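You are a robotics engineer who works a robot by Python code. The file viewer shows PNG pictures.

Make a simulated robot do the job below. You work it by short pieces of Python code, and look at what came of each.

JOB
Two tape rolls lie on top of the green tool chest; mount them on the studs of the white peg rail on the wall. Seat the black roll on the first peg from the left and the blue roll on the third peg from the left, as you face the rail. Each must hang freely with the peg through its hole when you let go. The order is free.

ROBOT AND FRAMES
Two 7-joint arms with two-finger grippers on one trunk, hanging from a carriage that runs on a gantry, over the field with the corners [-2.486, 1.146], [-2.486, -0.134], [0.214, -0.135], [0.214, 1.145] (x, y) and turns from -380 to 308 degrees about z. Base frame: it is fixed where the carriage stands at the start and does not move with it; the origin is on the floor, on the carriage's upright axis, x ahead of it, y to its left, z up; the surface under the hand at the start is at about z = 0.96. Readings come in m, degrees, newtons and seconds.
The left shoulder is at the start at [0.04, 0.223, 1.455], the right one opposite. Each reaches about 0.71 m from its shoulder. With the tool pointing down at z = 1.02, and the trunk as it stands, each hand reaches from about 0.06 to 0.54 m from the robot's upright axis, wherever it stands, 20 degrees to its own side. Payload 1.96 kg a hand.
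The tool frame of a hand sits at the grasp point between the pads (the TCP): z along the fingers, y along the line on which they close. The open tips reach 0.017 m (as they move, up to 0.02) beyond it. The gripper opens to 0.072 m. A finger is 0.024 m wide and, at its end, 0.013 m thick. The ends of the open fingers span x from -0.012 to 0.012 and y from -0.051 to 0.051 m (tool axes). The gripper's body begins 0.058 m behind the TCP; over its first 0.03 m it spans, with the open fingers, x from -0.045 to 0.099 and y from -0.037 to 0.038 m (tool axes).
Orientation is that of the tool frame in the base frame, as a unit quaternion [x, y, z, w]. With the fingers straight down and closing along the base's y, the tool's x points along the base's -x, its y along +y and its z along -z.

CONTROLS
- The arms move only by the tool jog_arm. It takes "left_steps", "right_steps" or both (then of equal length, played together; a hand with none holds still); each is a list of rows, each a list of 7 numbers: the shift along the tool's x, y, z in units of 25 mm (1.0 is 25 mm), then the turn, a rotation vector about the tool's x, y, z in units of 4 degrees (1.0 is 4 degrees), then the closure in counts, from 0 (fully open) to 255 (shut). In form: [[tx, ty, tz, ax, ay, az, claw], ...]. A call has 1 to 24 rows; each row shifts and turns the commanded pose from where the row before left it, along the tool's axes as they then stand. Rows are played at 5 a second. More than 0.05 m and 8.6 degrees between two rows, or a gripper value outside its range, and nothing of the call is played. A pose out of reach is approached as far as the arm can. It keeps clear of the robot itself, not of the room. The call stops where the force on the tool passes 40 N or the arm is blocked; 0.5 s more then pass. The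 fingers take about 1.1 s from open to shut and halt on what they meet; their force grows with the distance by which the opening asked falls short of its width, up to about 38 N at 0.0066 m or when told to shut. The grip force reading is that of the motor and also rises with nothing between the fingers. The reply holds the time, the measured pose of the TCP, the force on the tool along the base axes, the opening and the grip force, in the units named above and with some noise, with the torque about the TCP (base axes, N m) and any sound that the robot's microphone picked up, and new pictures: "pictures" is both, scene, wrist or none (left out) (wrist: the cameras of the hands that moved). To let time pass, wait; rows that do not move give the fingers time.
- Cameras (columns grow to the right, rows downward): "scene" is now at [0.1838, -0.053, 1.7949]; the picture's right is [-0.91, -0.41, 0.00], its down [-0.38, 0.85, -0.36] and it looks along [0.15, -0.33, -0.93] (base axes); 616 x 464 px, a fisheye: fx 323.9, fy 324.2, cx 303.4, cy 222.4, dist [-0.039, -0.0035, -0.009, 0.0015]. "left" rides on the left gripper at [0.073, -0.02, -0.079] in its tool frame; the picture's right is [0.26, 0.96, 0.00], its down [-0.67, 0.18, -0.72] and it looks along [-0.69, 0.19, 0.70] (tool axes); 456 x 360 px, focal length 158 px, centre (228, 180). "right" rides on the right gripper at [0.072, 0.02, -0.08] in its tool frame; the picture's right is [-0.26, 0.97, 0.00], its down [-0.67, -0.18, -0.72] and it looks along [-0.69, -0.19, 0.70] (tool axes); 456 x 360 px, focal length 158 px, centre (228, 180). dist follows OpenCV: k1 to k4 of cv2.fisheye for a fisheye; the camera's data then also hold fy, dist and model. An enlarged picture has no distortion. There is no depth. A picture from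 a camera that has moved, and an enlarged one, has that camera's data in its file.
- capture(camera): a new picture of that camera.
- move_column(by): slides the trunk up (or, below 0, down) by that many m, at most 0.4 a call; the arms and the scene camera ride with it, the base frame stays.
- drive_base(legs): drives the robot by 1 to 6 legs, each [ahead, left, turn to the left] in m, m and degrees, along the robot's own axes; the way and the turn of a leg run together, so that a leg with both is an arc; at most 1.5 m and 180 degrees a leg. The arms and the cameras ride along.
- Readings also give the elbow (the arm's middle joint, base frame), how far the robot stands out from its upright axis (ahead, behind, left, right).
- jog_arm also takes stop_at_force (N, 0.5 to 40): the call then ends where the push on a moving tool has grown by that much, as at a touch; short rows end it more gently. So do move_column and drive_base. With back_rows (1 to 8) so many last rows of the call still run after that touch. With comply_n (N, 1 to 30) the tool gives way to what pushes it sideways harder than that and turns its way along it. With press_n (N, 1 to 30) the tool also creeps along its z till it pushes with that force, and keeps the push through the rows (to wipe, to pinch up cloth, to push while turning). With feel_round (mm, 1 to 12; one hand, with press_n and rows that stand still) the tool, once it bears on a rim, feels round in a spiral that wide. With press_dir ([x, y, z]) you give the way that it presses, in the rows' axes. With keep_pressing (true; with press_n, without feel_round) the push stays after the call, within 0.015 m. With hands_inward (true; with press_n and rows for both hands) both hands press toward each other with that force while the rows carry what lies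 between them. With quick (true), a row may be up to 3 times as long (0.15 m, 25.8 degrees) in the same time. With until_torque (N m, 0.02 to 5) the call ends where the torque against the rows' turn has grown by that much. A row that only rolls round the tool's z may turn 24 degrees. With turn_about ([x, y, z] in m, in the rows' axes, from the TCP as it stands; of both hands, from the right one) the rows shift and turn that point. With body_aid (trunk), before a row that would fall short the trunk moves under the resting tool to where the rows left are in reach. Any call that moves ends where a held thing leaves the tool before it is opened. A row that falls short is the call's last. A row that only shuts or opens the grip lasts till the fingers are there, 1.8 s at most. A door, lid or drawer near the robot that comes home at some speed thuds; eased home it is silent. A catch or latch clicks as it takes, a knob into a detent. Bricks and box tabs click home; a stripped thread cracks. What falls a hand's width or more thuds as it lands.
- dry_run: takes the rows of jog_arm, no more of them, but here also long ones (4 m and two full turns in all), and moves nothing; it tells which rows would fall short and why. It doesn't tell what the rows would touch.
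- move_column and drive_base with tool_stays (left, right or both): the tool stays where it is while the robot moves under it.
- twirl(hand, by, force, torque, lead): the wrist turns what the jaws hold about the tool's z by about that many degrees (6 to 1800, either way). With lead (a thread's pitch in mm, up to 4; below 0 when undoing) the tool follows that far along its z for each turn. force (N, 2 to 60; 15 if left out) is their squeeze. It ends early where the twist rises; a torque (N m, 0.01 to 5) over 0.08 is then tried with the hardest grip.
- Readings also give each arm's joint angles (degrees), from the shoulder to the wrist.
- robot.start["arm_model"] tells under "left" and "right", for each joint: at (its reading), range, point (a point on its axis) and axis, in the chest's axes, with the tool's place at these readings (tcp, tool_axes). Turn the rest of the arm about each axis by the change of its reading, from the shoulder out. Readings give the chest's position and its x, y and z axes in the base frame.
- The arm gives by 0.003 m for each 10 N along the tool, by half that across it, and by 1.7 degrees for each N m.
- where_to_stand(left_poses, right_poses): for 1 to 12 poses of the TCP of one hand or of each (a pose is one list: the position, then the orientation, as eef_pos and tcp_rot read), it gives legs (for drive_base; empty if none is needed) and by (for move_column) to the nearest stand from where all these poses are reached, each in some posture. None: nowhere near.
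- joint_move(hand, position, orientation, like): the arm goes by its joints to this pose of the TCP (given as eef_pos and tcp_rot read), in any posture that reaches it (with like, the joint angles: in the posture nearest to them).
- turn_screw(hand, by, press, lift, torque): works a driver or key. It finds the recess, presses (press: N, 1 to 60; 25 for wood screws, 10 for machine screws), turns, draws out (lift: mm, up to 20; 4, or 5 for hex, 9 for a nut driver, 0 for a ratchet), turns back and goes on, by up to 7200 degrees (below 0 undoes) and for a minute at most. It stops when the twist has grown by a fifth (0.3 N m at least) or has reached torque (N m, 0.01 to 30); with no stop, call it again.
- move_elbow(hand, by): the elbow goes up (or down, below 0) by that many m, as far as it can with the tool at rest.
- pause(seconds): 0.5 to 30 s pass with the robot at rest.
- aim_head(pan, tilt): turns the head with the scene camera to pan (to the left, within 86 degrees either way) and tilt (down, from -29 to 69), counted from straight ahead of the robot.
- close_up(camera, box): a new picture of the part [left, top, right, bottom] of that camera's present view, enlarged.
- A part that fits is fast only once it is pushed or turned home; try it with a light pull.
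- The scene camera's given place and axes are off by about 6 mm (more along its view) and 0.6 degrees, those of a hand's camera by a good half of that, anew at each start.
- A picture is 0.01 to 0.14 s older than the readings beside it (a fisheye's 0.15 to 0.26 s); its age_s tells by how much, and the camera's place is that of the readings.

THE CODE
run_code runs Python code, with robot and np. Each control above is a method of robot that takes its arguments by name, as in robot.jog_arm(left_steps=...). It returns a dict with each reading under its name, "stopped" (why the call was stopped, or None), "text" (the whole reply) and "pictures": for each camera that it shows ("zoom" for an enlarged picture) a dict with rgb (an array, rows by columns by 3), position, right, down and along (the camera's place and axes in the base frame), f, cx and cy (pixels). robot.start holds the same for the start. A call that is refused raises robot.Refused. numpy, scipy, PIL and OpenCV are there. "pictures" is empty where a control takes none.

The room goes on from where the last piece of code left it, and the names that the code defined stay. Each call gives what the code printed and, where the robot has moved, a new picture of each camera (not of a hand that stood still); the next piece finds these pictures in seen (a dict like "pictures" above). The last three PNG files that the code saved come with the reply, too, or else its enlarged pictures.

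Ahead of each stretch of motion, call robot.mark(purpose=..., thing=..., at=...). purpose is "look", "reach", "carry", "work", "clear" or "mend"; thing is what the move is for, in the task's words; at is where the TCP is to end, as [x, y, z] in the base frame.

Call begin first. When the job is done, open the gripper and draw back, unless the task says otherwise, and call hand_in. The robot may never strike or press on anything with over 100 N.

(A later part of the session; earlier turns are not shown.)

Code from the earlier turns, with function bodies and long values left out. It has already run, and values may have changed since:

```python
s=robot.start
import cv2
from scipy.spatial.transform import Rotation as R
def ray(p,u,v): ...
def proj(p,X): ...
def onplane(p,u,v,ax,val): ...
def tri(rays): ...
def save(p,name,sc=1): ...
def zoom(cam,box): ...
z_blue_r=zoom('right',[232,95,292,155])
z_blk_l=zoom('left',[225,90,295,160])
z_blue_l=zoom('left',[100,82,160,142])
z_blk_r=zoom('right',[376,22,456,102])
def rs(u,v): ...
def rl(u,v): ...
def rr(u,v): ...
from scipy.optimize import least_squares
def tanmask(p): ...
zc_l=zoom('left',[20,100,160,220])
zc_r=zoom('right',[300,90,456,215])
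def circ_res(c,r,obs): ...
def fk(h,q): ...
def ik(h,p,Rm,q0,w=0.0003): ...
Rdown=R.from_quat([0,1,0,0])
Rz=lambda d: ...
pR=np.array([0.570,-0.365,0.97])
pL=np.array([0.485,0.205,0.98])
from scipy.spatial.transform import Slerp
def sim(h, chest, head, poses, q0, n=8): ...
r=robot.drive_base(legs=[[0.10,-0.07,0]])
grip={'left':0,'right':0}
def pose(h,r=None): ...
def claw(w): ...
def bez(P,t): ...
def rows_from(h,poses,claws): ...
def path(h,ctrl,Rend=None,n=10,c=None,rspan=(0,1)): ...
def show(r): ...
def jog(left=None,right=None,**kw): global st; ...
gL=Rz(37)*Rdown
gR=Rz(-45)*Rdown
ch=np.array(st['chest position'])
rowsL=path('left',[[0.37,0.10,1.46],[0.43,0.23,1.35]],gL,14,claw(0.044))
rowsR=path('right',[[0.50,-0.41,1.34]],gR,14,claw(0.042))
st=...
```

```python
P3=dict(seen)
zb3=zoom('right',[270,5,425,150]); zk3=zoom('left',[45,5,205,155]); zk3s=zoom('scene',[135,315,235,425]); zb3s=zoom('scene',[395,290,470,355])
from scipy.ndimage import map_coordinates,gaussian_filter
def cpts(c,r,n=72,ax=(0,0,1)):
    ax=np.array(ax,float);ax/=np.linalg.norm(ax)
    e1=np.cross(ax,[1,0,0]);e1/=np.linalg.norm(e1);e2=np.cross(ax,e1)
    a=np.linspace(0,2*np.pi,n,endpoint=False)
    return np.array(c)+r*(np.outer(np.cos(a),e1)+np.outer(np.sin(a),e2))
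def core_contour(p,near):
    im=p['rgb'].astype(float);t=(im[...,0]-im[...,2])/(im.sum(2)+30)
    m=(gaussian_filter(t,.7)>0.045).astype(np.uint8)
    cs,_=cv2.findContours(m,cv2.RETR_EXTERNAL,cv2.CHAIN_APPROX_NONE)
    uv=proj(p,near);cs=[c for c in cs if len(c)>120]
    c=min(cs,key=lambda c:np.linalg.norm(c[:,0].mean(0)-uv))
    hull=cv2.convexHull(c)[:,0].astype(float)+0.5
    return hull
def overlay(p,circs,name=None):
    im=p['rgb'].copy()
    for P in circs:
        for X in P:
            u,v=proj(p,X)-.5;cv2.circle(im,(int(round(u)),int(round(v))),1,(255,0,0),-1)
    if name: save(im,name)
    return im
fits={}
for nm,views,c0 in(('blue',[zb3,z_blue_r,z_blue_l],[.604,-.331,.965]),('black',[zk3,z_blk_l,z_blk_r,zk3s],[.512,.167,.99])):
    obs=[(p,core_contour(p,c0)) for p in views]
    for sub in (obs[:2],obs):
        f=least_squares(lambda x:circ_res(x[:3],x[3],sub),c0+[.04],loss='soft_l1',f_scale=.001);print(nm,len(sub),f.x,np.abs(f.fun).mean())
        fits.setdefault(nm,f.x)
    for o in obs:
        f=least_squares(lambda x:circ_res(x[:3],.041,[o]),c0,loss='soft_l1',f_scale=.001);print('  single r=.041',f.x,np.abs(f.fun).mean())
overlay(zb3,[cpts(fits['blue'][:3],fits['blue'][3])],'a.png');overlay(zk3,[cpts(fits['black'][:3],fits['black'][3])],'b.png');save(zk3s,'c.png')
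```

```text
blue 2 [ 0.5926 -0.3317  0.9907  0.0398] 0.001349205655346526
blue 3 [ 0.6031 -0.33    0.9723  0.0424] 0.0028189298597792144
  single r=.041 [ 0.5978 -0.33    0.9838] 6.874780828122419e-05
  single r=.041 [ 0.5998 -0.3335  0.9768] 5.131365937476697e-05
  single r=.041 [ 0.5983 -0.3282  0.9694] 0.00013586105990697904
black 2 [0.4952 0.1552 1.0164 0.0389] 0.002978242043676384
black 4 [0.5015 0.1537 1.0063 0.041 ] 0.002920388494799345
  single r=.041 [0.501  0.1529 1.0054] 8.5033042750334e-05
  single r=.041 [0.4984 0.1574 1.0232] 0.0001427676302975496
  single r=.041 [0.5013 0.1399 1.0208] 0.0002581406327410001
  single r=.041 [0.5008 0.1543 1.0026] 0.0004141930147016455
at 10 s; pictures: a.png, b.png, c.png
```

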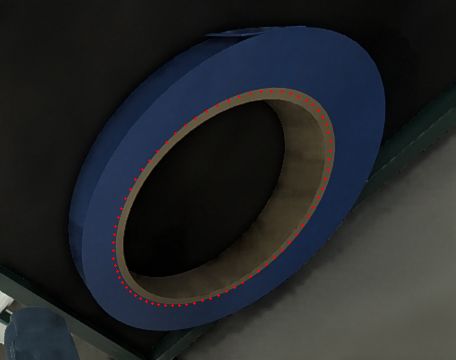

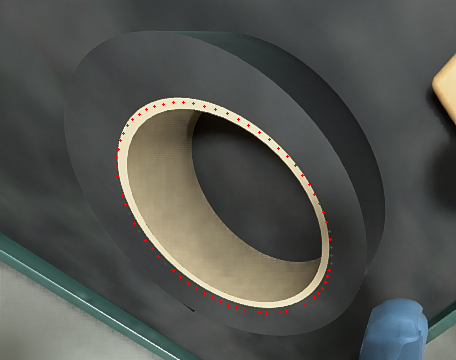

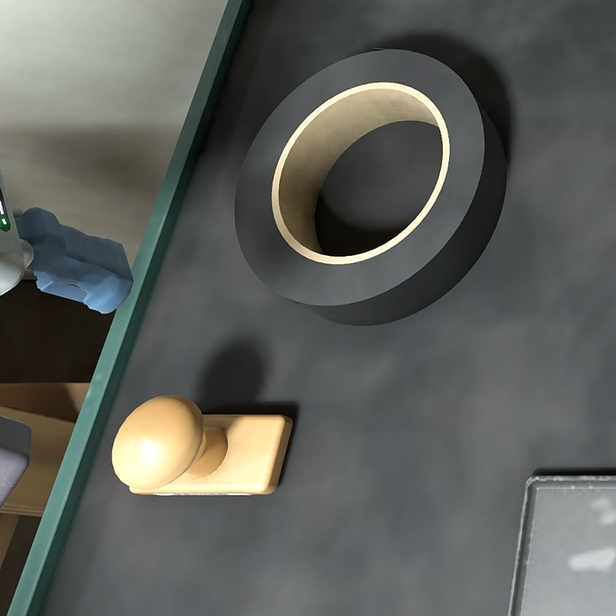

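```python
cB=np.array([0.5978,-0.33,0.9838]);cK=np.array([0.501,0.153,1.0054])
def rad(p,pts,c): return [round(float(np.hypot(*(onplane(p,u,v,2,c[2])-c)[:2])),4) for u,v in pts]
def hgt(p,pts,c,r): return [round(float(c[2]-least_squares(lambda z:np.hypot(*(onplane(p,u,v,2,z[0])-c)[:2])-r,[c[2]-.03]).x[0]),4) for u,v in pts]
print('blue Ro',rad(zb3,[(385,100),(160,330),(83,255),(305,26)],cB),'Ri',rad(zb3,[(123,243),(325,145),(275,99)],cB))
print('blue h',hgt(zb3,[(284,135),(165,277),(245,228)],cB,.038))
print('black Ro',rad(zk3,[(64,90),(140,31),(368,250),(290,336)],cK),'Ri',rad(zk3,[(127,160),(180,109),(322,250)],cK))
print('black h',hgt(zk3,[(191,150),(300,262),(225,222)],cK,.038))
print('stamp',tri([ray(P3['left'],240,67),ray(zk3s,158,443),ray(z_blk_l,330,83)]))
S3=P3['scene']
print('cab BFL',onplane(S3,148,308,0,.503),'BFR',onplane(S3,465,305,0,.503),'TFL',onplane(S3,52,172,0,.503),'TFR',onplane(S3,561,171,0,.503))
print('chest BR',tri([ray(P3['right'],316,154),ray(z_blue_l,130,243)]),onplane(P3['right'],316,151,2,.968),onplane(P3['right'],200,78,2,.968))
print('TCP px',proj(P3['left'],pose('left')[0]),proj(P3['right'],pose('right')[0]))
zfl=zoom('left',[160,110,310,230]);zfr=zoom('right',[150,110,300,230])
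for h,z,nm in(('left',zfl,'a.png'),('right',zfr,'b.png')):
    p,Rc=pose(h);w=st[h+'_gripper_width']/2
    overlay(z,[[p+Rc.apply([x,sg*w,zz]) for sg in(-1,1) for x in(-.012,0,.012) for zz in(-.017,0,.018)]],nm)
```

```text
blue Ro [0.0564, 0.0562, 0.0558, 0.0566] Ri [0.0382, 0.0384, 0.0383]
blue h [0.0247, 0.024, 0.0269]
black Ro [0.0579, 0.0574, 0.0572, 0.0572] Ri [0.0378, 0.0379, 0.0371]
black h [0.0486, 0.049, 0.0507]
stamp (array([0.391 , 0.1981, 1.0379]), [0.0012351066609881715, 0.005050131642234596, 0.005662619553606438])
cab BFL [0.503  0.14   1.1973] BFR [ 0.503  -0.2877  1.2036] TFL [0.503  0.1383 1.442 ] TFR [ 0.503  -0.2872  1.4435]
chest BR (array([ 0.6577, -0.4032,  0.963 ]), [0.003431009614741516, 0.003431009614741858]) [ 0.6522 -0.4004  0.968 ] [ 0.459  -0.3993  0.968 ]
TCP px [226.176  176.3586] [225.1114 173.5602]
at 10 s; pictures: a.png, b.png
```

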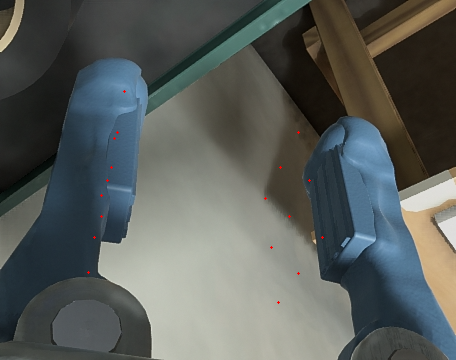

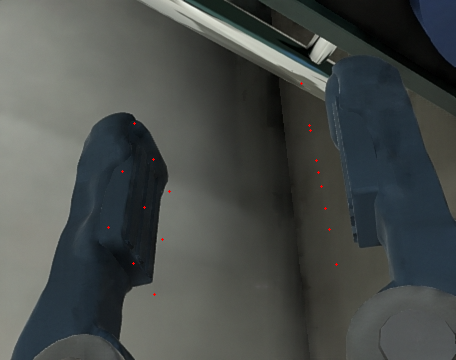

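```python
fl1=zoom('left',[165,120,245,200]);fl2=zoom('left',[235,140,315,220]);fr1=zoom('right',[150,140,230,220]);fr2=zoom('right',[235,120,315,200])
def br(p,g=2.0): return np.clip(255*(p['rgb']/255.*g)**0.9,0,255).astype(np.uint8)
save(np.hstack([br(fl1,1.4),br(fl2,1.4)]),'a.png',1.5);save(np.hstack([br(fr1,3),br(fr2,3)]),'b.png',1.5)
```

```text
at 10 s; pictures: a.png, b.png
```

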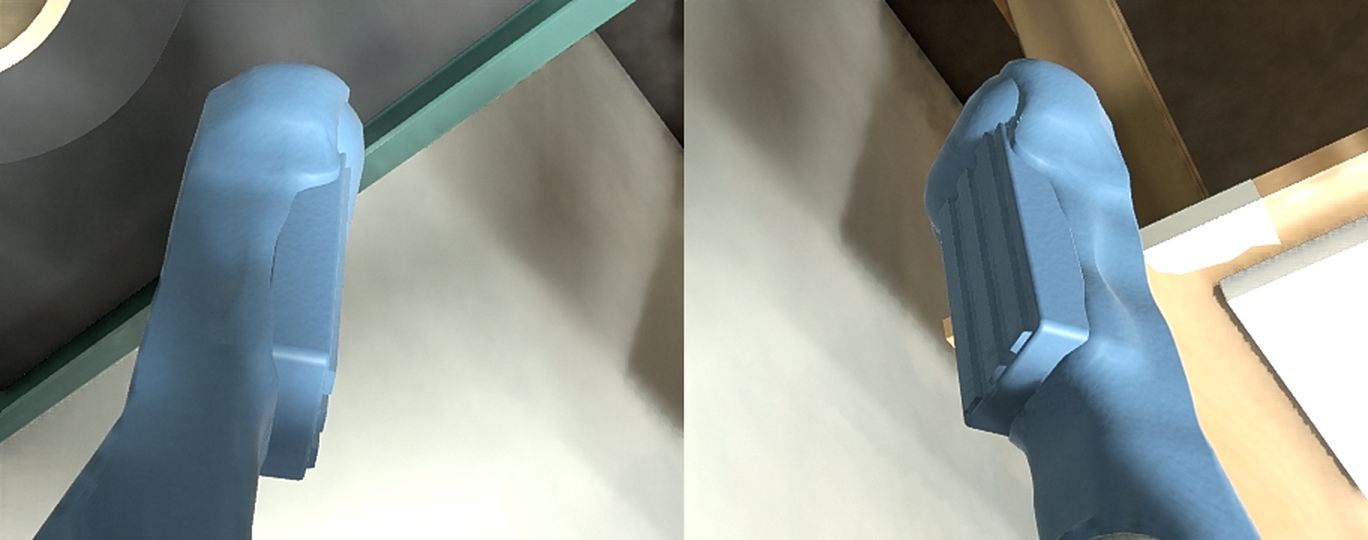

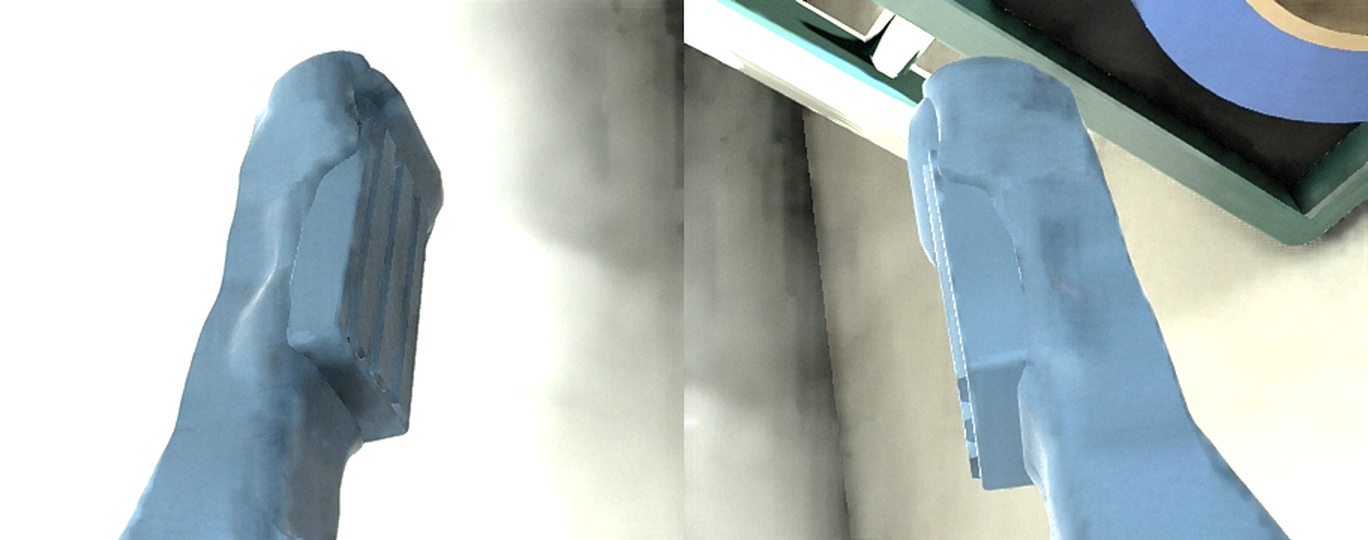

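```python
feat={'left':[(fl1,(330,356),1,-1),(fl1,(305,479),-1,-1),(fl2,(358,326),1,1),(fl2,(282,427),-1,1)],
      'right':[(fr1,(338,338),1,-1),(fr1,(408,433),-1,-1),(fr2,(286,368),1,1),(fr2,(299,490),-1,1)]}
for e in (0.0,0.001,0.002):
  for h in feat:
    p,Rc=pose(h);w=st[h+'_gripper_width']/2+e
    def f(x):
        return np.concatenate([proj(z,p+Rc.apply([x[0]+sx*x[3],x[1]+sy*w,x[2]]))-np.array(uv)/1.5 for z,uv,sx,sy in feat[h]])
    o=least_squares(f,[0,0,-.015,.009]);print(e,h,o.x,np.abs(o.fun).max())
```

```text
0.0 left [ 0.0078  0.0053 -0.0175  0.0077] 2.384085771680617
0.0 right [ 0.0069  0.0049 -0.0227  0.0072] 2.56614173698685
0.001 left [ 0.0047  0.0064 -0.0147  0.008 ] 2.3840857801837387
0.001 right [ 0.0038  0.0041 -0.02    0.0075] 2.5661417742969945
0.002 left [ 0.0017  0.0075 -0.0119  0.0084] 2.3840857789621737
0.002 right [ 0.0007  0.0033 -0.0172  0.0079] 2.566141780301564
at 10 s; pictures: none, as the robot has not moved
```

```python
OFF={'left':np.array([0.003,0.007,0.002]),'right':np.array([0.002,0.0037,-0.002])}
def fix(p,h):
    q=dict(p);q['position']=np.array(p['position'])-pose(h)[1].apply(OFF[h]);return q
zb3c,zk3c=fix(zb3,'right'),fix(zk3,'left')
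cB=cB-pose('right')[1].apply(OFF['right']);cK=cK-pose('left')[1].apply(OFF['left']);print(cB,cK)
phiL,phiR=55,35
uL=np.array([-np.cos(np.radians(phiL)),np.sin(np.radians(phiL)),0]);uR=np.array([-np.cos(np.radians(phiR)),-np.sin(np.radians(phiR)),0])
gL=Rz(90-phiL)*Rdown;gR=Rz(-(90-phiR))*Rdown
pL=cK+uL*0.0472;pL[2]=0.994;pR=cB+uR*0.0467;pR[2]=0.982
lean=lambda u,d:R.from_rotvec(np.cross([0,0,1],u)*np.radians(d))
preL=np.r_[pL[:2],1.038]+uL*.002;preR=np.r_[pR[:2],1.016]
robot.mark(purpose='reach',thing='black roll (left hand) and blue roll (right hand)',at=list(map(float,pL)))
rowsL=path('left',[preL+uL*.012+[0,0,.035],preL],lean(uL,7)*gL,9,claw(0.040))
rowsR=path('right',[preR+[-.008,-.008,.04],preR],gR,9,claw(0.036))
jog(rowsL,rowsR);print(pL,pR)
```

```text
[ 0.5966 -0.334   0.9818] [0.5076 0.1492 1.0074]
stopped None t 12.3 chest [0.1024, -0.0697, 1.2055] [0.095, -0.0695, 0.1]
left [0.4767, 0.1884, 1.0369] [-0.303, 0.951, -0.057, 0.016] F [0.5, 0.2, 0.2] T [0.01, -0.01, 0.02] w 0.04 0.0 q [139.9, 43.5, 35.6, 113.3, 54.8, -24.6, 7.6] el [0.2889, 0.3217, 1.345]
right [0.558, -0.3592, 1.0174] [0.46, 0.888, 0.001, 0.003] F [0.1, 0.3, 0.4] T [0.0, -0.01, 0.0] w 0.0362 0.0 q [131.9, 0.0, -17.2, 87.6, -17.7, -43.9, 55.7] el [0.3544, -0.2994, 1.3611]
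[0.4805 0.1879 0.994 ] [ 0.5583 -0.3608  0.982 ]
at 12 s; pictures: scene, right, left
```

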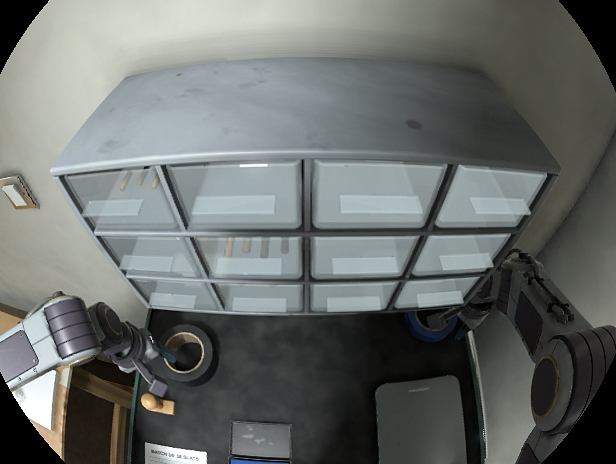

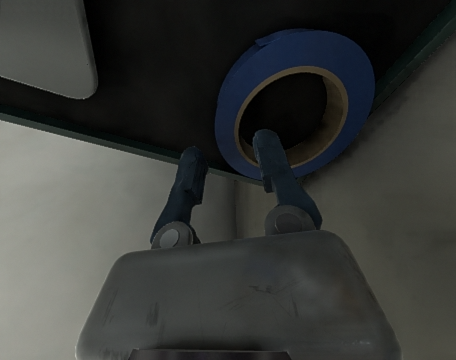

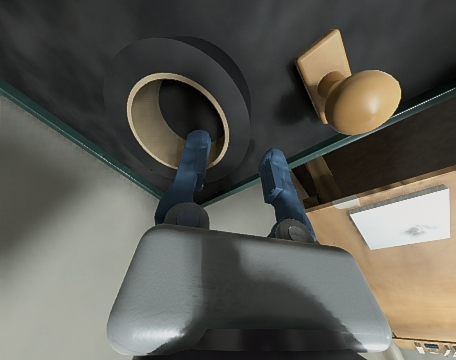

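```python
P4=dict(seen)
zk4=fix(zoom('left',[90,25,270,195]),'left');zb4=fix(zoom('right',[205,20,385,190]),'right')
overlay(zk4,[cpts(cK,.041),cpts(cK,.0573)],'a.png');q=dict(zb4);q['rgb']=br(zb4,2);overlay(q,[cpts(cB,.041),cpts(cB,.0562)],'b.png')
L4=fix(P4['left'],'left');L3=dict(P3['left']);L3['position']=zk3c['position']
X,e=tri([ray(L4,361,104),ray(L3,240,68)]);print('stamp',X,e,'in grasp tool frame',gL.inv().apply(X-pL))
R4=fix(P4['right'],'right');print('rim',onplane(R4,60,122,2,.968),onplane(R4,160,155,2,.968))
save(zoom('scene',[60,270,240,440]),'c.png')
```

```text
stamp [0.4003 0.1979 1.0195] [0.0004022511407174615, 0.00040225114071737797] in grasp tool frame [ 0.0599  0.0542 -0.0255]
rim [ 0.4204 -0.3983  0.968 ] [ 0.5006 -0.4054  0.968 ]
at 12 s; pictures: a.png, b.png, c.png
```

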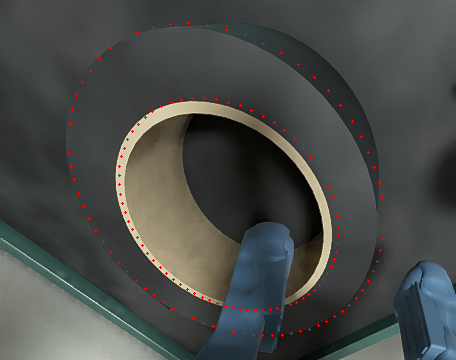

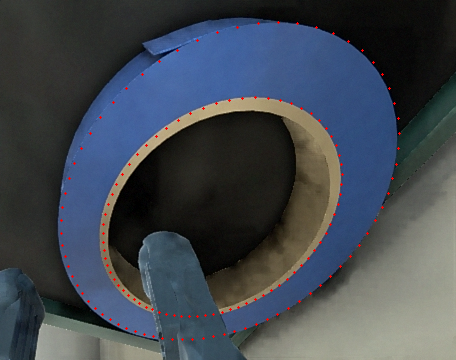

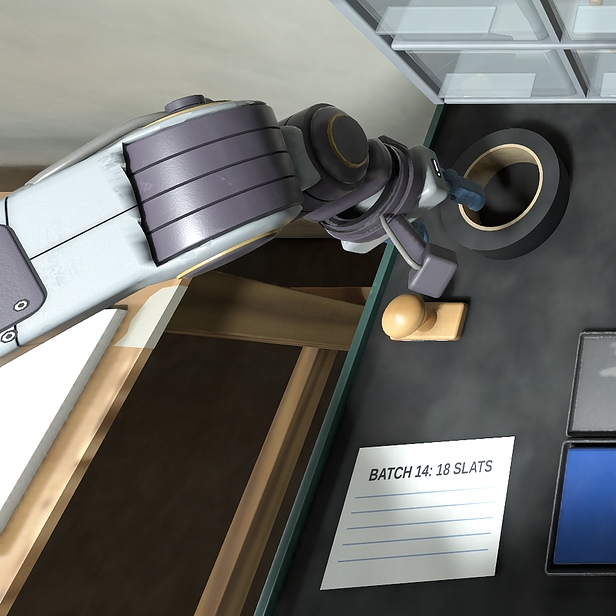

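```python
f=least_squares(lambda x:circ_res(x,.041,[(zk4,[(115,175),(178,100),(332,245),(298,306),(215,311),(270,131)])]),cK);print(f.x,f.fun)
cK2=f.x;pL[:2]=(cK2+uL*0.0472)[:2]
assert np.linalg.norm(cK2-cK)<0.008
robot.mark(purpose='reach',thing='black roll (left hand) and blue roll (right hand)',at=list(map(float,pL)))
jog(path('left',[pL],gL,8),path('right',[pR],gR,8),stop_at_force=6)
if not st['stopped']:
    jog([[0,0,0,0,0,0,255]],[[0,0,0,0,0,0,255]])
```

```text
[0.5091 0.1491 1.0108] [-0.0011  0.0012 -0.0007  0.0002  0.0004 -0.0002]
stopped None t 14.7 chest [0.1024, -0.0697, 1.2055] [0.095, -0.0695, 0.1]
left [0.4832, 0.1872, 0.9937] [-0.3, 0.954, -0.002, 0.0] F [-0.4, 0.0, 0.2] T [-0.03, 0.0, -0.01] w 0.04 0.0 q [130.9, 35.8, 34.6, 108.3, 53.2, -22.4, 8.6] el [0.3244, 0.2973, 1.3327]
right [0.5592, -0.3622, 0.9808] [0.463, 0.886, 0.0, 0.002] F [0.4, -0.5, 0.0] T [0.0, 0.01, -0.01] w 0.0362 0.1 q [126.4, 0.7, -16.4, 86.3, -16.6, -39.7, 55.6] el [0.3667, -0.3046, 1.3386]
stopped None t 15.9 chest [0.1023, -0.0697, 1.2055] [0.095, -0.0695, 0.1]
left [0.4831, 0.1872, 0.9935] [-0.299, 0.954, -0.002, -0.002] F [0.2, 0.1, 0.3] T [0.07, 0.04, -0.01] w 0.0198 38.4 q [130.9, 35.8, 34.5, 108.3, 53.2, -22.3, 8.6] el [0.3244, 0.2973, 1.3327]
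right [0.559, -0.3621, 0.9806] [0.463, 0.886, 0.0, 0.002] F [0.0, 0.5, 0.7] T [-0.01, 0.0, -0.01] w 0.0162 37.9 q [126.4, 0.7, -16.4, 86.3, -16.6, -39.7, 55.6] el [0.3667, -0.3046, 1.3386]
at 16 s; pictures: scene, right, left
```

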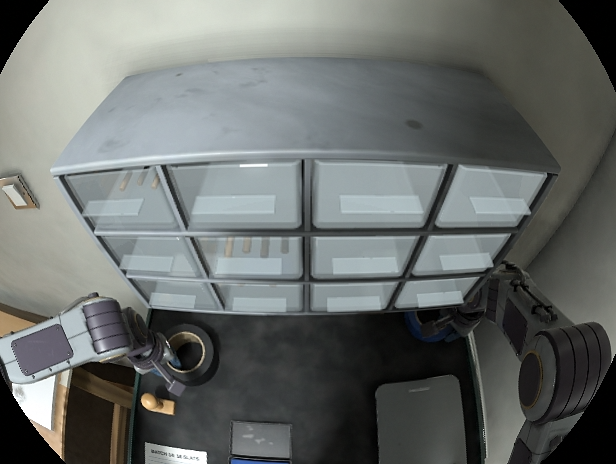

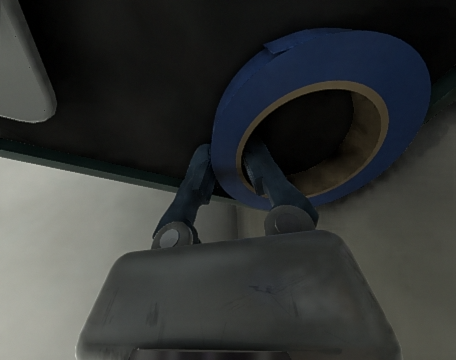

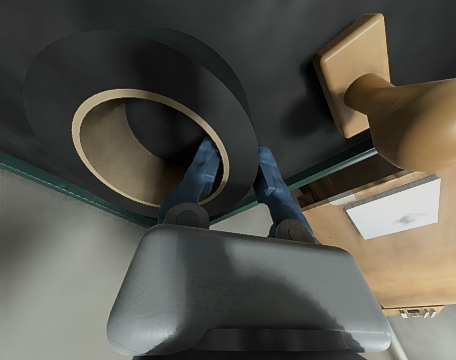

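```python
P5=dict(seen)
def mountR(roll,pitch=0):
    # tool z toward the wall (-y); roll as the yaw that the hand had when pointing down
    return Rz(-90)*R.from_euler('y',-90+pitch,degrees=True)*Rz(roll)*Rdown
ch0=np.array(st['chest position'])
carL=np.array([0.39,0.20,1.15]);carR=np.array([0.40,-0.33,1.14])
oL=sim('left',ch0,0,[(np.array([.475,.215,1.11]),gL),(carL,gL)],st['left_joint angles']);oR=sim('right',ch0,0,[(np.array([.53,-.375,1.05]),gR),(carR,Rz(-45)*Rdown)],st['right_joint angles'])
print(oL);print(oR)
for ch in ([-.31,.10,1.205],[-.31,.10,1.33],[-.31,.05,1.205],[-.31,.14,1.205]):
    print(ch)
    for h,x,ro,q0 in(('left',-.195,40,oL[-1][0]),('right',-.43,-45,oR[-1][0])):
        for o in sim(h,np.array(ch),-90,[(np.array([x,-.42,1.32]),mountR(ro)),(np.array([x,-.54,1.31]),mountR(ro))],q0,12): print('  ',h,o)
```

```text
[(array([150.,  37.,  33., 106.,  66., -39.,  -1.]), np.float64(0.0), np.float64(0.0), array([0.27 , 0.297, 1.384]), array([0.439, 0.189, 1.337])), (array([168.,  45.,  38., 126.,  73., -45.,   8.]), np.float64(0.0), np.float64(0.0), array([0.204, 0.326, 1.393]), array([0.346, 0.178, 1.372]))]
[(array([140.,  -0., -21.,  96., -19., -45.,  53.]), np.float64(0.0), np.float64(0.0), array([ 0.328, -0.301,  1.39 ]), array([ 0.481, -0.373,  1.272])), (array([170., -23., -31., 128., -39., -49.,  46.]), np.float64(0.0), np.float64(0.0), array([ 0.208, -0.206,  1.444]), array([ 0.348, -0.331,  1.359]))]
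[-0.31, 0.1, 1.205]
   left (array([153.,  16.,  49., 109.,  50.,  40.,  39.]), np.float64(0.0), np.float64(0.0), array([-0.037, -0.074,  1.424]), array([-0.194, -0.194,  1.364]))
   left (array([136.,   7.,  40.,  75.,  27.,  31.,  20.]), np.float64(0.0), np.float64(0.0), array([-0.072, -0.137,  1.377]), array([-0.183, -0.307,  1.343]))
   right (array([166.,  -3.,  26., 111.,  32.,  33.,  59.]), np.float64(0.0), np.float64(0.0), array([-0.506, -0.027,  1.451]), array([-0.421, -0.189,  1.356]))
   right (array([143.,  -6.,  18.,  76.,  20.,  24.,  47.]), np.float64(0.0), np.float64(0.0), array([-0.496, -0.117,  1.395]), array([-0.429, -0.304,  1.339]))
[-0.31, 0.1, 1.33]
   left (array([135.,  10.,  46., 114.,  59.,  61.,  55.]), np.float64(0.0), np.float64(0.0), array([-0.062, -0.138,  1.499]), array([-0.211, -0.213,  1.379]))
   left (array([126.,  -0.,  27.,  80.,  22.,  45.,  34.]), np.float64(0.0), np.float64(0.0), array([-0.101, -0.165,  1.464]), array([-0.19 , -0.318,  1.359]))
   right (array([150., -23.,  18., 116.,  43.,  49.,  91.]), np.float64(0.0), np.float64(0.0), array([-0.423, -0.082,  1.521]), array([-0.393, -0.201,  1.356]))
   right (array([130., -21.,   2.,  81.,  22.,  37.,  71.]), np.float64(0.0), np.float64(0.0), array([-0.438, -0.144,  1.464]), array([-0.411, -0.312,  1.348]))
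[-0.31, 0.05, 1.205]
   left (array([159.,  16.,  52., 121.,  61.,  39.,  52.]), np.float64(0.0), np.float64(0.0), array([-0.038, -0.098,  1.439]), array([-0.204, -0.193,  1.363]))
   left (array([143.,  11.,  42.,  91.,  35.,  37.,  27.]), np.float64(0.0), np.float64(0.0), array([-0.055, -0.161,  1.401]), array([-0.186, -0.312,  1.351]))
   right (array([167.,   9.,  41., 122.,  50.,  36.,  61.]), np.float64(0.0), np.float64(0.0), array([-0.554, -0.068,  1.454]), array([-0.419, -0.191,  1.359]))
   right (array([149.,   5.,  32.,  92.,  30.,  34.,  41.]), np.float64(0.0), np.float64(0.0), array([-0.539, -0.146,  1.415]), array([-0.433, -0.309,  1.348]))
[-0.31, 0.14, 1.205]
   left (array([147.,  15.,  47.,  99.,  41.,  38.,  30.]), np.float64(0.0), np.float64(0.0), array([-0.042, -0.055,  1.411]), array([-0.187, -0.193,  1.362]))
   left (array([128.,   3.,  39.,  58.,  23.,  24.,  15.]), np.float64(0.0), np.float64(0.0), array([-0.091, -0.12 ,  1.347]), array([-0.183, -0.303,  1.335]))
   right (array([163., -23.,   5., 102.,  13.,  27.,  72.]), np.float64(0.0), np.float64(0.0), array([-0.428,  0.005,  1.426]), array([-0.416, -0.185,  1.348]))
   right (array([134., -18.,  -4.,  60.,  10.,  14.,  63.]), np.float64(0.0), np.float64(0.0), array([-0.453, -0.098,  1.357]), array([-0.425, -0.3  ,  1.326]))
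at 16 s; pictures: none, as the robot has not moved
```

```python
robot.mark(purpose='carry',thing='black roll and blue roll, to the peg rail',at=[0.43,0.21,1.125])
pl,pr=pose('left')[0],pose('right')[0]
rowsL=path('left',[pl+[0,.018,.05],[.482,.228,1.125],[.43,.21,1.125]],gL,12)
rowsR=path('right',[pr+[0,0,.05],[.54,-.37,1.085],[.47,-.35,1.09]],Rz(-45)*Rdown,12)
jog(rowsL,rowsR)
def simdrive(legs):
    c=np.array(st['chest position']);th=0
    pts=np.vstack([np.vstack([fk(h,st[h+'_joint angles'])[2][3:],pose(h)[0]-c]) for h in('left','right')])
    for a,l,t in legs:
        for i in range(40):
            c=c+Rz(th+t/80).apply([a/40,l/40,0]);th+=t/40
            W=Rz(th).apply(pts)+c
            if i%8==7: print(c[:2],round(th),'xmax %.3f ymin %.3f at x %.2f'%(W[:,0].max(),W[:,1].min(),W[W[:,1].argmin(),0]))
simdrive([[-.16,.14,-15],[-.23,-.19,-75]])
```

```text
stopped stopped in row 7 (left hand): the held thing left the tool; the commanded pose is now the measured one t 17.6 chest [0.1012, -0.0692, 1.2063] [0.095, -0.0695, 0.1]
left [0.4733, 0.2149, 1.0856] [-0.299, 0.954, -0.003, 0.0] F [-0.2, -0.3, 1.0] T [-0.01, -0.01, 0.02] w 0.0 35.7 q [147.5, 38.8, 33.7, 108.2, 64.1, -35.3, 0.8] el [0.2749, 0.3043, 1.3726]
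right [0.5352, -0.3632, 1.0576] [0.418, 0.909, 0.0, -0.001] F [-0.5, -0.6, -1.3] T [-0.01, 0.02, 0.0] w 0.0162 37.3 q [140.8, -1.6, -19.5, 94.3, -19.7, -46.8, 49.6] el [0.3276, -0.2946, 1.3883]
[ 0.0699 -0.0404] -3 xmax 0.489 ymin -0.357 at x 0.49
[ 0.0402 -0.01  ] -6 xmax 0.442 ymin -0.348 at x 0.44
[0.0122 0.022 ] -9 xmax 0.424 ymin -0.336 at x 0.39
[-0.0142  0.0553] -12 xmax 0.409 ymin -0.322 at x 0.35
[-0.0388  0.09  ] -15 xmax 0.394 ymin -0.306 at x 0.30
[-0.0956  0.0726] -30 xmax 0.369 ymin -0.399 at x 0.13
[-0.1551  0.0704] -45 xmax 0.309 ymin -0.444 at x -0.06
[-0.2131  0.0838] -60 xmax 0.220 ymin -0.439 at x -0.25
[-0.2656  0.1116] -75 xmax 0.141 ymin -0.384 at x -0.44
[-0.3092  0.1522] -90 xmax 0.065 ymin -0.283 at x -0.60
at 18 s; pictures: scene, right, left
```

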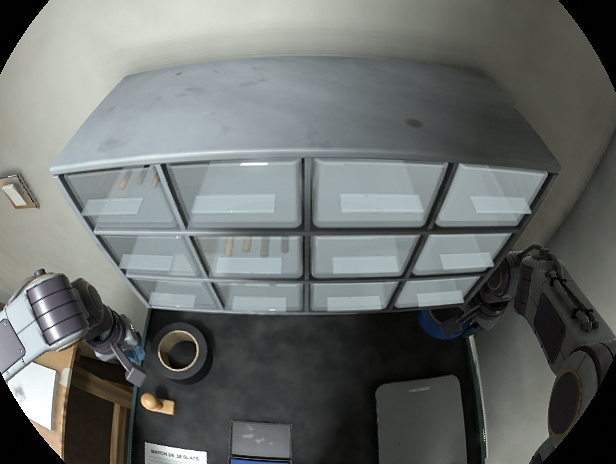

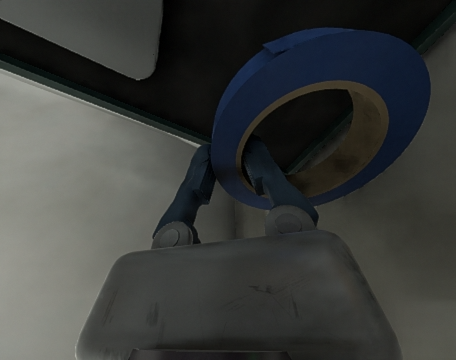

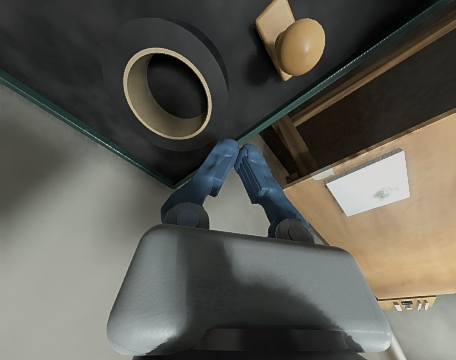

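```python
P6=dict(seen)
print(st['text'])
zk6=fix(zoom('left',[90,10,250,160]),'left');zf6=zoom('left',[160,125,310,245]);zf6r=zoom('right',[160,115,310,235])
save(np.hstack([br(zf6,1.4),br(zf6r,3)]),'a.png',1.5);save(br(P5['left'],1.5)[10:250,10:330],'b.png',3);save(zk6,'c.png')
f=least_squares(lambda x:circ_res(x,.041,[(zk6,core_contour(zk6,cK))]),cK,loss='soft_l1',f_scale=.001);print(f.x,np.abs(f.fun).mean())
```

```text
clock: 17.6
left_eef_pos: [0.4733, 0.2149, 1.0856]
left_tcp_rot: [-0.299, 0.954, -0.003, 0.0]
left_ft_force: [-0.2, -0.3, 1.0]
left_ft_torque: [-0.01, -0.01, 0.02]
left_gripper_width: 0.0
left_gripper_force: 35.7
left_joint angles: [147.5, 38.8, 33.7, 108.2, 64.1, -35.3, 0.8]
left_elbow: [0.2749, 0.3043, 1.3726]
right_eef_pos: [0.5352, -0.3632, 1.0576]
right_tcp_rot: [0.418, 0.909, 0.0, -0.001]
right_ft_force: [-0.5, -0.6, -1.3]
right_ft_torque: [-0.01, 0.02, 0.0]
right_gripper_width: 0.0162
right_gripper_force: 37.3
right_joint angles: [140.8, -1.6, -19.5, 94.3, -19.7, -46.8, 49.6]
right_elbow: [0.3276, -0.2946, 1.3883]
left joints allow a turn about the tool's z of: [190.0, -170.0]
right joints allow a turn about the tool's z of: [170.0, -250.0]
trunk travel left (down, up): [-0.528, 0.312]
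robot x, y, heading: [0.095, -0.0695, 0.1]
stands out: [0.48, 0.094, 0.449, 0.338]
chest position: [0.1012, -0.0692, 1.2063]
chest axes: [[1.0, 0.0, -0.0001], [0.0, 1.0, 0.0], [0.0001, 0.0, 1.0]]
head pan, tilt: [-0.1, 50.0]
stopped in row 7 (left hand): the held thing left the tool; the commanded pose is now the measured one
[0.5104 0.16   1.0068] 0.0001539235635706742
at 18 s; pictures: a.png, b.png, c.png
```

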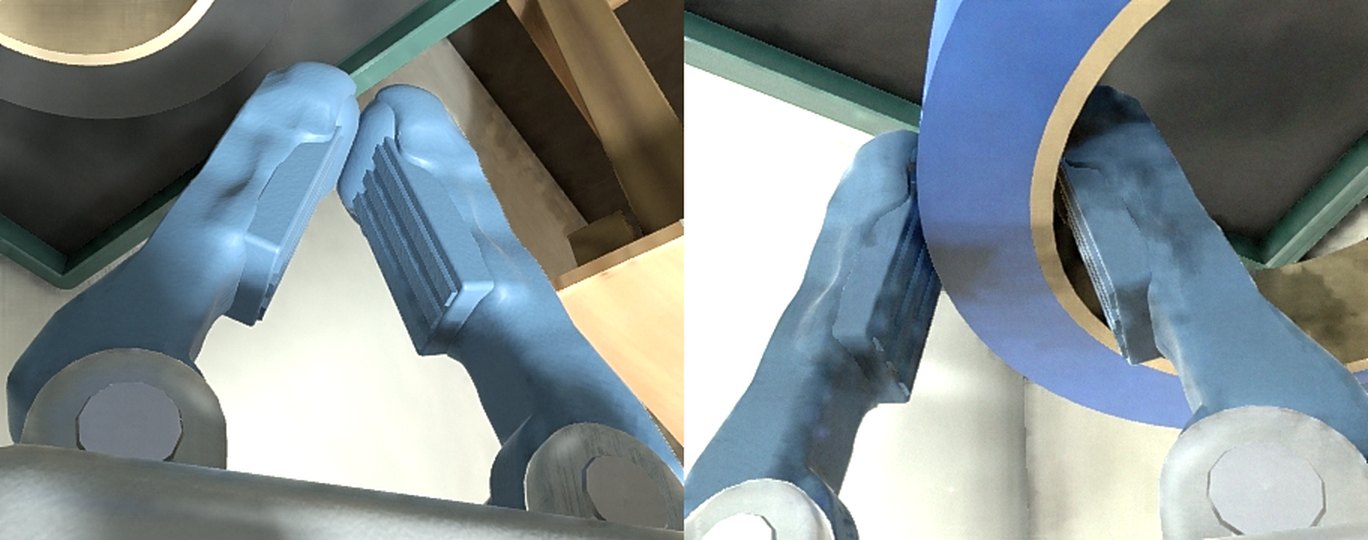

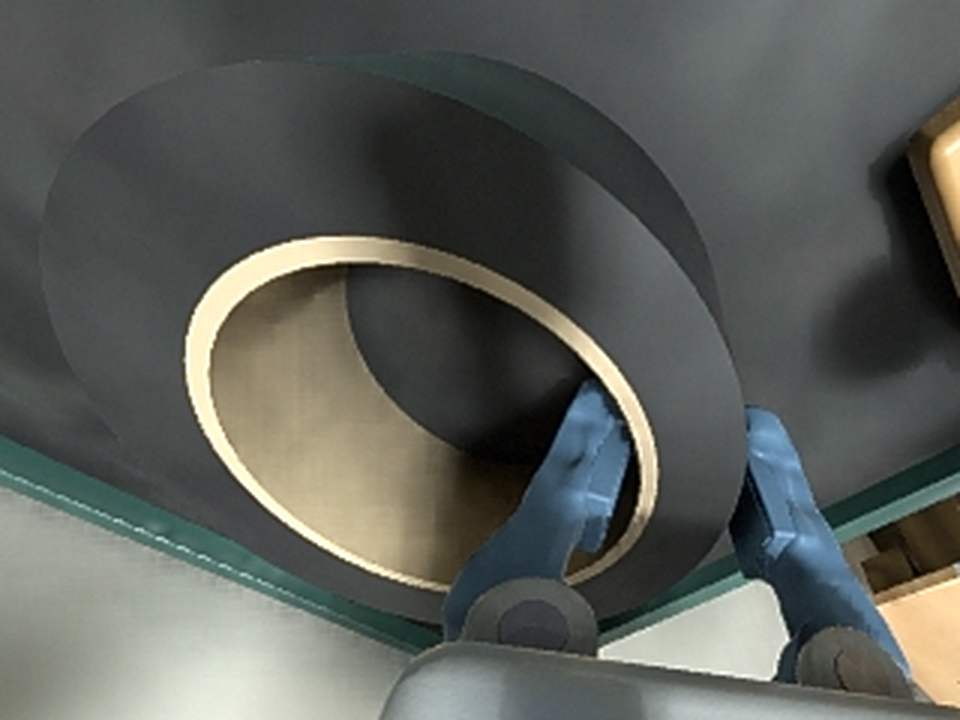

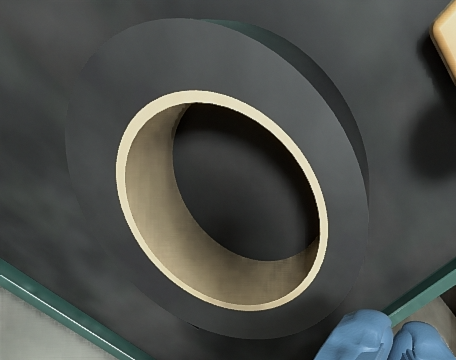

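```python
cK6=f.x.copy()
def totool(p,pos,Rc):
    q=dict(p);Ri=Rc.inv()
    q['position']=Ri.apply(np.array(p['position'])-pos)
    for k in('right','down','along'): q[k]=Ri.apply(np.array(p[k]))
    return q
def circ3(p,pts,r,x0):
    def f(x):
        n=np.array([x[3],x[4],1.]);n/=np.linalg.norm(n);out=[]
        for u,v in pts:
            o,d=ray(p,u,v);X=o+d*((x[:3]-o)@n)/(d@n);out.append(np.linalg.norm(X-x[:3])-r)
        return np.array(out)
    return least_squares(f,list(x0)+[0,0],loss='soft_l1',f_scale=.0003)
def core_edge(p,c,r=.0411,ax=(0,0,1),span=.006,n=90):
    im=p['rgb'].astype(float);t=gaussian_filter((im[...,0]-im[...,2]),.6);pts=[]
    rs_=np.linspace(r-span,r+span,49);C=np.array([cpts(c,x,n,ax) for x in rs_])
    for j in range(n):
        uv=np.array([proj(p,X) for X in C[:,j]]);v=map_coordinates(t,[uv[:,1]-.5,uv[:,0]-.5],order=1,mode='nearest')
        lo=v[-6:].mean();hi=v.max()
        if hi<8 or hi-lo<12: continue
        k=np.where(v>(lo+hi)/2)[0].max()
        if k<46: pts.append(uv[k]+(uv[k+1]-uv[k])*(v[k]-(lo+hi)/2)/(v[k]-v[k+1]))
    return np.array(pts)
L5t=totool(P5['left'],np.array([0.4831,0.1872,0.9935]),R.from_quat([-0.299,0.954,-0.002,-0.002]))
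R5t=totool(P5['right'],np.array([0.559,-0.3621,0.9806]),R.from_quat([0.463,0.886,0,0.002]))
R6t=totool(P6['right'],*pose('right'));L6t=totool(P6['left'],*pose('left'))
for nm,p,c in(('L5',L5t,[.003,-.04,-.012]),('R5',R5t,[.002,.05,-.003]),('R6',R6t,[.002,.05,-.003])):
    ax=(0,0,1)
    for it in range(3):
        pts=core_edge(p,c,ax=ax,span=.009 if it==0 else .004);o=circ3(p,pts,.0411,c);c=o.x[:3];ax=(*o.x[3:],1)
    print(nm,p['position'],len(pts),o.x,np.median(np.abs(o.fun)))
# pivot discs seen by both cameras
for nm,p,a,b in(('L',L6t,(186.5,218.2),(293,232)),('R',R6t,(168.5,238),(288,223))):
    o=least_squares(lambda x:np.r_[proj(p,x+[0,-.024,0])-a,proj(p,x+[0,.024,0])-b],[.02,0,-.045]);print(nm,o.x,o.fun)
for z,c in((zk3c,cK),(zk4,cK),(zk6,cK6),(zb3c,cB),(zb4,cB)):
    pts=core_edge(z,c);o=least_squares(lambda x:circ_res(x,.0411,[(z,pts)]),c,loss='soft_l1',f_scale=.0003);print(z['position'],o.x,np.median(np.abs(o.fun)))
    if z is zk6: cK6=o.x
print('black Ro',rad(zk6,[(66,130),(170,18),(369,230),(255,339)],cK6))
```

```text
L5 [ 0.0724 -0.0181 -0.0782] 79 [ 0.0036 -0.0412 -0.01   -0.0109  0.0098] 3.185461437895526e-05
R5 [ 0.0722  0.021  -0.0791] 76 [ 0.0032  0.0497 -0.0042  0.001  -0.0027] 3.9066008123919e-05
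R6 [ 0.0721  0.0212 -0.082 ] 76 [ 0.0034  0.0501 -0.007   0.0046 -0.0035] 3.610090946934083e-05
L [ 0.0157  0.0035 -0.0461] [ 0.0509 -0.371  -0.0582  0.4245]
R [ 0.017   0.0047 -0.0534] [ 0.0163  0.1276 -0.0141 -0.1102]
[0.3899 0.168  1.1816] [0.5089 0.1487 1.0053] 9.427427926826659e-05
[0.4304 0.1353 1.1204] [0.5102 0.1484 1.0063] 7.65998747939041e-05
[0.4301 0.1535 1.1672] [0.5107 0.16   1.0055] 6.416031172762696e-05
[ 0.463  -0.3482  1.1695] [ 0.5957 -0.3342  0.9833] 1.625223689214264e-05
[ 0.5309 -0.293   1.0947] [ 0.5953 -0.3343  0.9831] 2.9781559784787526e-05
black Ro [0.0572, 0.0578, 0.0578, 0.0574]
at 18 s; pictures: none, as the robot has not moved
```

```python
phiL=52
uL=np.array([-np.cos(np.radians(phiL)),np.sin(np.radians(phiL)),0]);gL=Rz(90-phiL)*Rdown
pL=cK6+uL*0.049;pL[2]=0.988
robot.mark(purpose='mend',thing='black roll',at=list(map(float,pL)))
preL=np.r_[pL[:2],1.036]
jog(path('left',[preL+[0,0,.02],preL],gL,6,claw(0.042)))
if not st['stopped']:
    jog(path('left',[pL],gL,7),stop_at_force=6)
if not st['stopped']:
    jog([[0,0,0,0,0,0,255]])
```

```text
stopped None t 19.3 chest [0.1013, -0.0692, 1.2063] [0.095, -0.0695, 0.1]
left [0.481, 0.1971, 1.0362] [-0.326, 0.945, 0.0, -0.003] F [0.1, 0.8, -0.6] T [-0.01, -0.03, 0.0] w 0.0416 0.0 q [138.3, 37.3, 34.9, 108.7, 58.5, -28.4, 9.0] el [0.304, 0.2989, 1.3505]
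right [0.5355, -0.3631, 1.0574] [0.418, 0.909, 0.0, -0.001] F [0.6, 1.1, -1.3] T [-0.05, 0.07, 0.05] w 0.0162 38.2 q [140.7, -1.5, -19.5, 94.2, -19.7, -46.9, 49.6] el [0.3262, -0.2948, 1.3874]
stopped None t 21.7 chest [0.1013, -0.0692, 1.2063] [0.095, -0.0695, 0.1]
left [0.4792, 0.1997, 0.9893] [-0.325, 0.946, -0.001, 0.002] F [-0.6, 0.3, 0.7] T [0.0, 0.01, 0.0] w 0.0416 0.0 q [131.5, 37.9, 33.3, 109.1, 53.4, -21.1, 10.0] el [0.3178, 0.3038, 1.3293]
right [0.5355, -0.3631, 1.0574] [0.418, 0.909, 0.0, -0.001] F [-0.7, 0.9, -1.0] T [0.0, 0.02, 0.0] w 0.0162 37.9 q [140.7, -1.5, -19.5, 94.2, -19.7, -46.9, 49.6] el [0.3262, -0.2948, 1.3874]
stopped None t 22.8 chest [0.1013, -0.0692, 1.2063] [0.095, -0.0695, 0.1]
left [0.479, 0.1998, 0.989] [-0.325, 0.946, -0.002, 0.002] F [0.9, -0.1, -0.3] T [-0.03, -0.01, 0.01] w 0.018 38.0 q [131.4, 38.0, 33.3, 109.2, 53.4, -21.0, 10.1] el [0.3178, 0.3038, 1.3293]
right [0.5355, -0.3631, 1.0574] [0.418, 0.909, 0.0, -0.001] F [-0.2, 0.1, -0.6] T [-0.05, 0.04, -0.01] w 0.0162 37.6 q [140.7, -1.5, -19.5, 94.2, -19.7, -46.9, 49.6] el [0.3262, -0.2948, 1.3874]
at 23 s; pictures: scene, left
```

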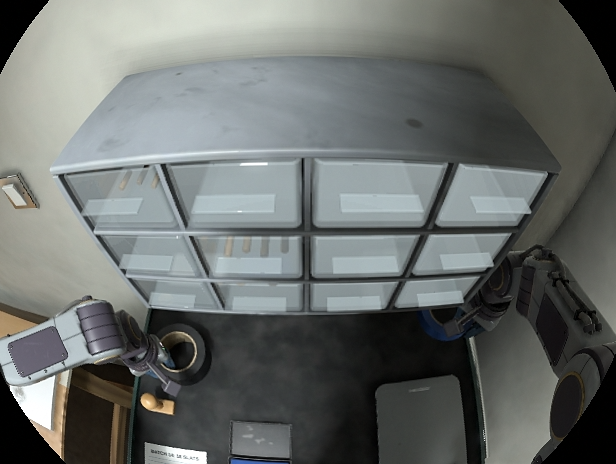

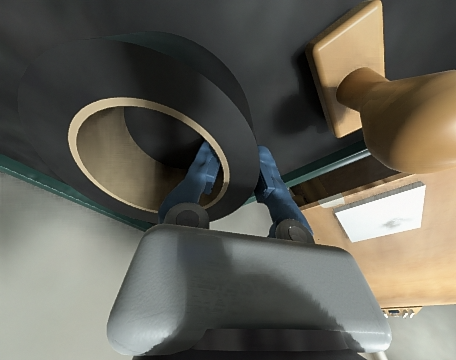

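```python
NOM={'left':np.array([0.073,-0.02,-0.079]),'right':np.array([0.072,0.02,-0.08])}
def inhand(h,p,c,ax=(0,0,1)):
    q=totool(p,*pose(h));q['position']=NOM[h]-OFF[h]
    for it in range(3):
        pts=core_edge(q,c,ax=ax,span=.009 if it==0 else .004);o=circ3(q,pts,.0411,c);c=o.x[:3];ax=(*o.x[3:],1)
    print(h,'in hand',len(pts),o.x,np.median(np.abs(o.fun)));return o.x
OFF={'left':np.array([0.0035,0.004,0.002]),'right':np.array([0.003,0.002,-0.002])}
inhand('left',seen['left'],[0,-.047,-.017])
robot.mark(purpose='carry',thing='black roll',at=[0.43,0.21,1.125])
pl=pose('left')[0]
jog(path('left',[pl+[0,0.001,.015]],gL,4)+[[0,0,0,0,0,0,255]]*2,pictures='wrist')
inhand('left',st['pictures']['left'],[0,-.047,-.017])
```

```text
left in hand 77 [-0.0008 -0.0462 -0.0168 -0.0027  0.0132] 2.5712253739561264e-05
stopped None t 24.1 chest [0.1012, -0.0693, 1.2063] [0.095, -0.0695, 0.1]
left [0.4782, 0.2005, 1.004] [-0.326, 0.945, 0.001, 0.0] F [0.2, 0.7, -2.1] T [0.08, 0.07, -0.02] w 0.018 37.7 q [133.9, 37.7, 33.5, 109.4, 55.0, -23.3, 9.9] el [0.3125, 0.3005, 1.3392]
right [0.5354, -0.3632, 1.0574] [0.418, 0.909, 0.0, -0.001] F [0.6, -0.7, -0.7] T [-0.03, 0.01, 0.0] w 0.0162 37.9 q [140.7, -1.5, -19.5, 94.2, -19.7, -46.9, 49.6] el [0.3262, -0.2948, 1.3874]
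left in hand 77 [-0.0008 -0.0465 -0.0169 -0.0037  0.0129] 3.912279106242644e-05
at 24 s; pictures: scene, left
```

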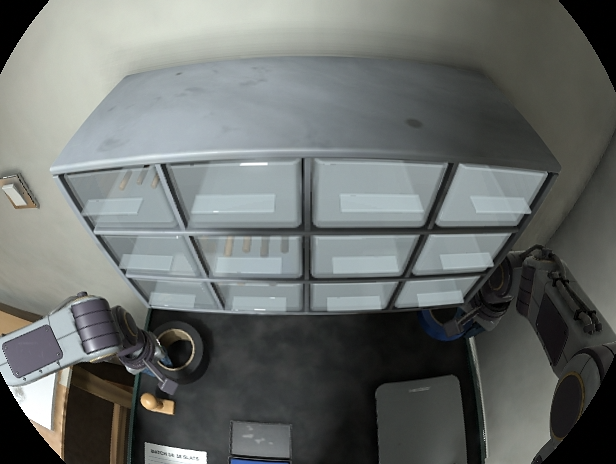

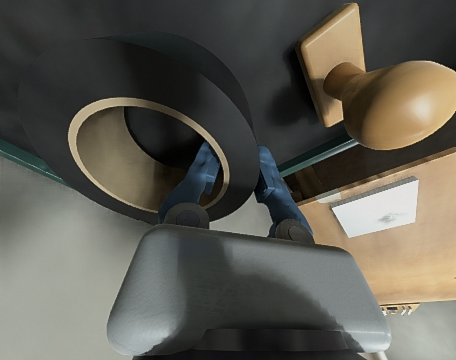

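```python
robot.mark(purpose='carry',thing='black roll and blue roll, to the peg rail',at=[0.43,0.21,1.12])
pl,pr=pose('left')[0],pose('right')[0]
rowsL=path('left',[pl+[0,.012,.05],[.48,.222,1.12],[.43,.21,1.12]],gL,11)
rowsR=path('right',[[.51,-.36,1.085],[.47,-.35,1.09]],Rz(-45)*Rdown,11)
jog(rowsL,rowsR,pictures='wrist')
hK=inhand('left',st['pictures']['left'],[0,-.047,-.017]);hB=inhand('right',st['pictures']['right'],[0,.047,-.003])
simdrive([[-.16,.13,-15],[-.22,-.21,-75]])
```

```text
stopped None t 26.9 chest [0.1012, -0.0693, 1.2068] [0.095, -0.0695, 0.1]
left [0.4311, 0.209, 1.1188] [-0.326, 0.945, 0.002, 0.001] F [-0.3, 0.2, -1.9] T [0.07, 0.05, -0.02] w 0.018 37.9 q [157.7, 42.5, 35.4, 117.9, 69.7, -38.8, 7.2] el [0.2381, 0.3188, 1.3819]
right [0.4698, -0.3491, 1.0902] [0.383, 0.924, -0.001, 0.001] F [0.2, 0.0, -0.6] T [-0.04, 0.02, 0.0] w 0.0162 38.4 q [155.7, -7.8, -21.7, 113.4, -21.6, -43.9, 43.3] el [0.274, -0.2643, 1.4305]
left in hand 77 [-0.0007 -0.0467 -0.0167 -0.0012  0.01  ] 3.853185779855578e-05
right in hand 76 [ 0.0002  0.0468 -0.0032  0.0008 -0.0038] 2.8979835025529782e-05
[ 0.0699 -0.0425] -3 xmax 0.423 ymin -0.341 at x 0.42
[ 0.04  -0.014] -6 xmax 0.397 ymin -0.331 at x 0.38
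[0.0117 0.0159] -9 xmax 0.381 ymin -0.318 at x 0.33
[-0.015   0.0473] -12 xmax 0.366 ymin -0.303 at x 0.29
[-0.0401  0.08  ] -15 xmax 0.351 ymin -0.286 at x 0.24
[-0.0966  0.0581] -30 xmax 0.329 ymin -0.368 at x 0.08
[-0.1569  0.0516] -45 xmax 0.274 ymin -0.407 at x -0.09
[-0.2169  0.0609] -60 xmax 0.190 ymin -0.398 at x -0.27
[-0.2724  0.0854] -75 xmax 0.137 ymin -0.343 at x -0.45
[-0.3196  0.1235] -90 xmax 0.067 ymin -0.245 at x -0.60
at 27 s; pictures: scene, right, left
```

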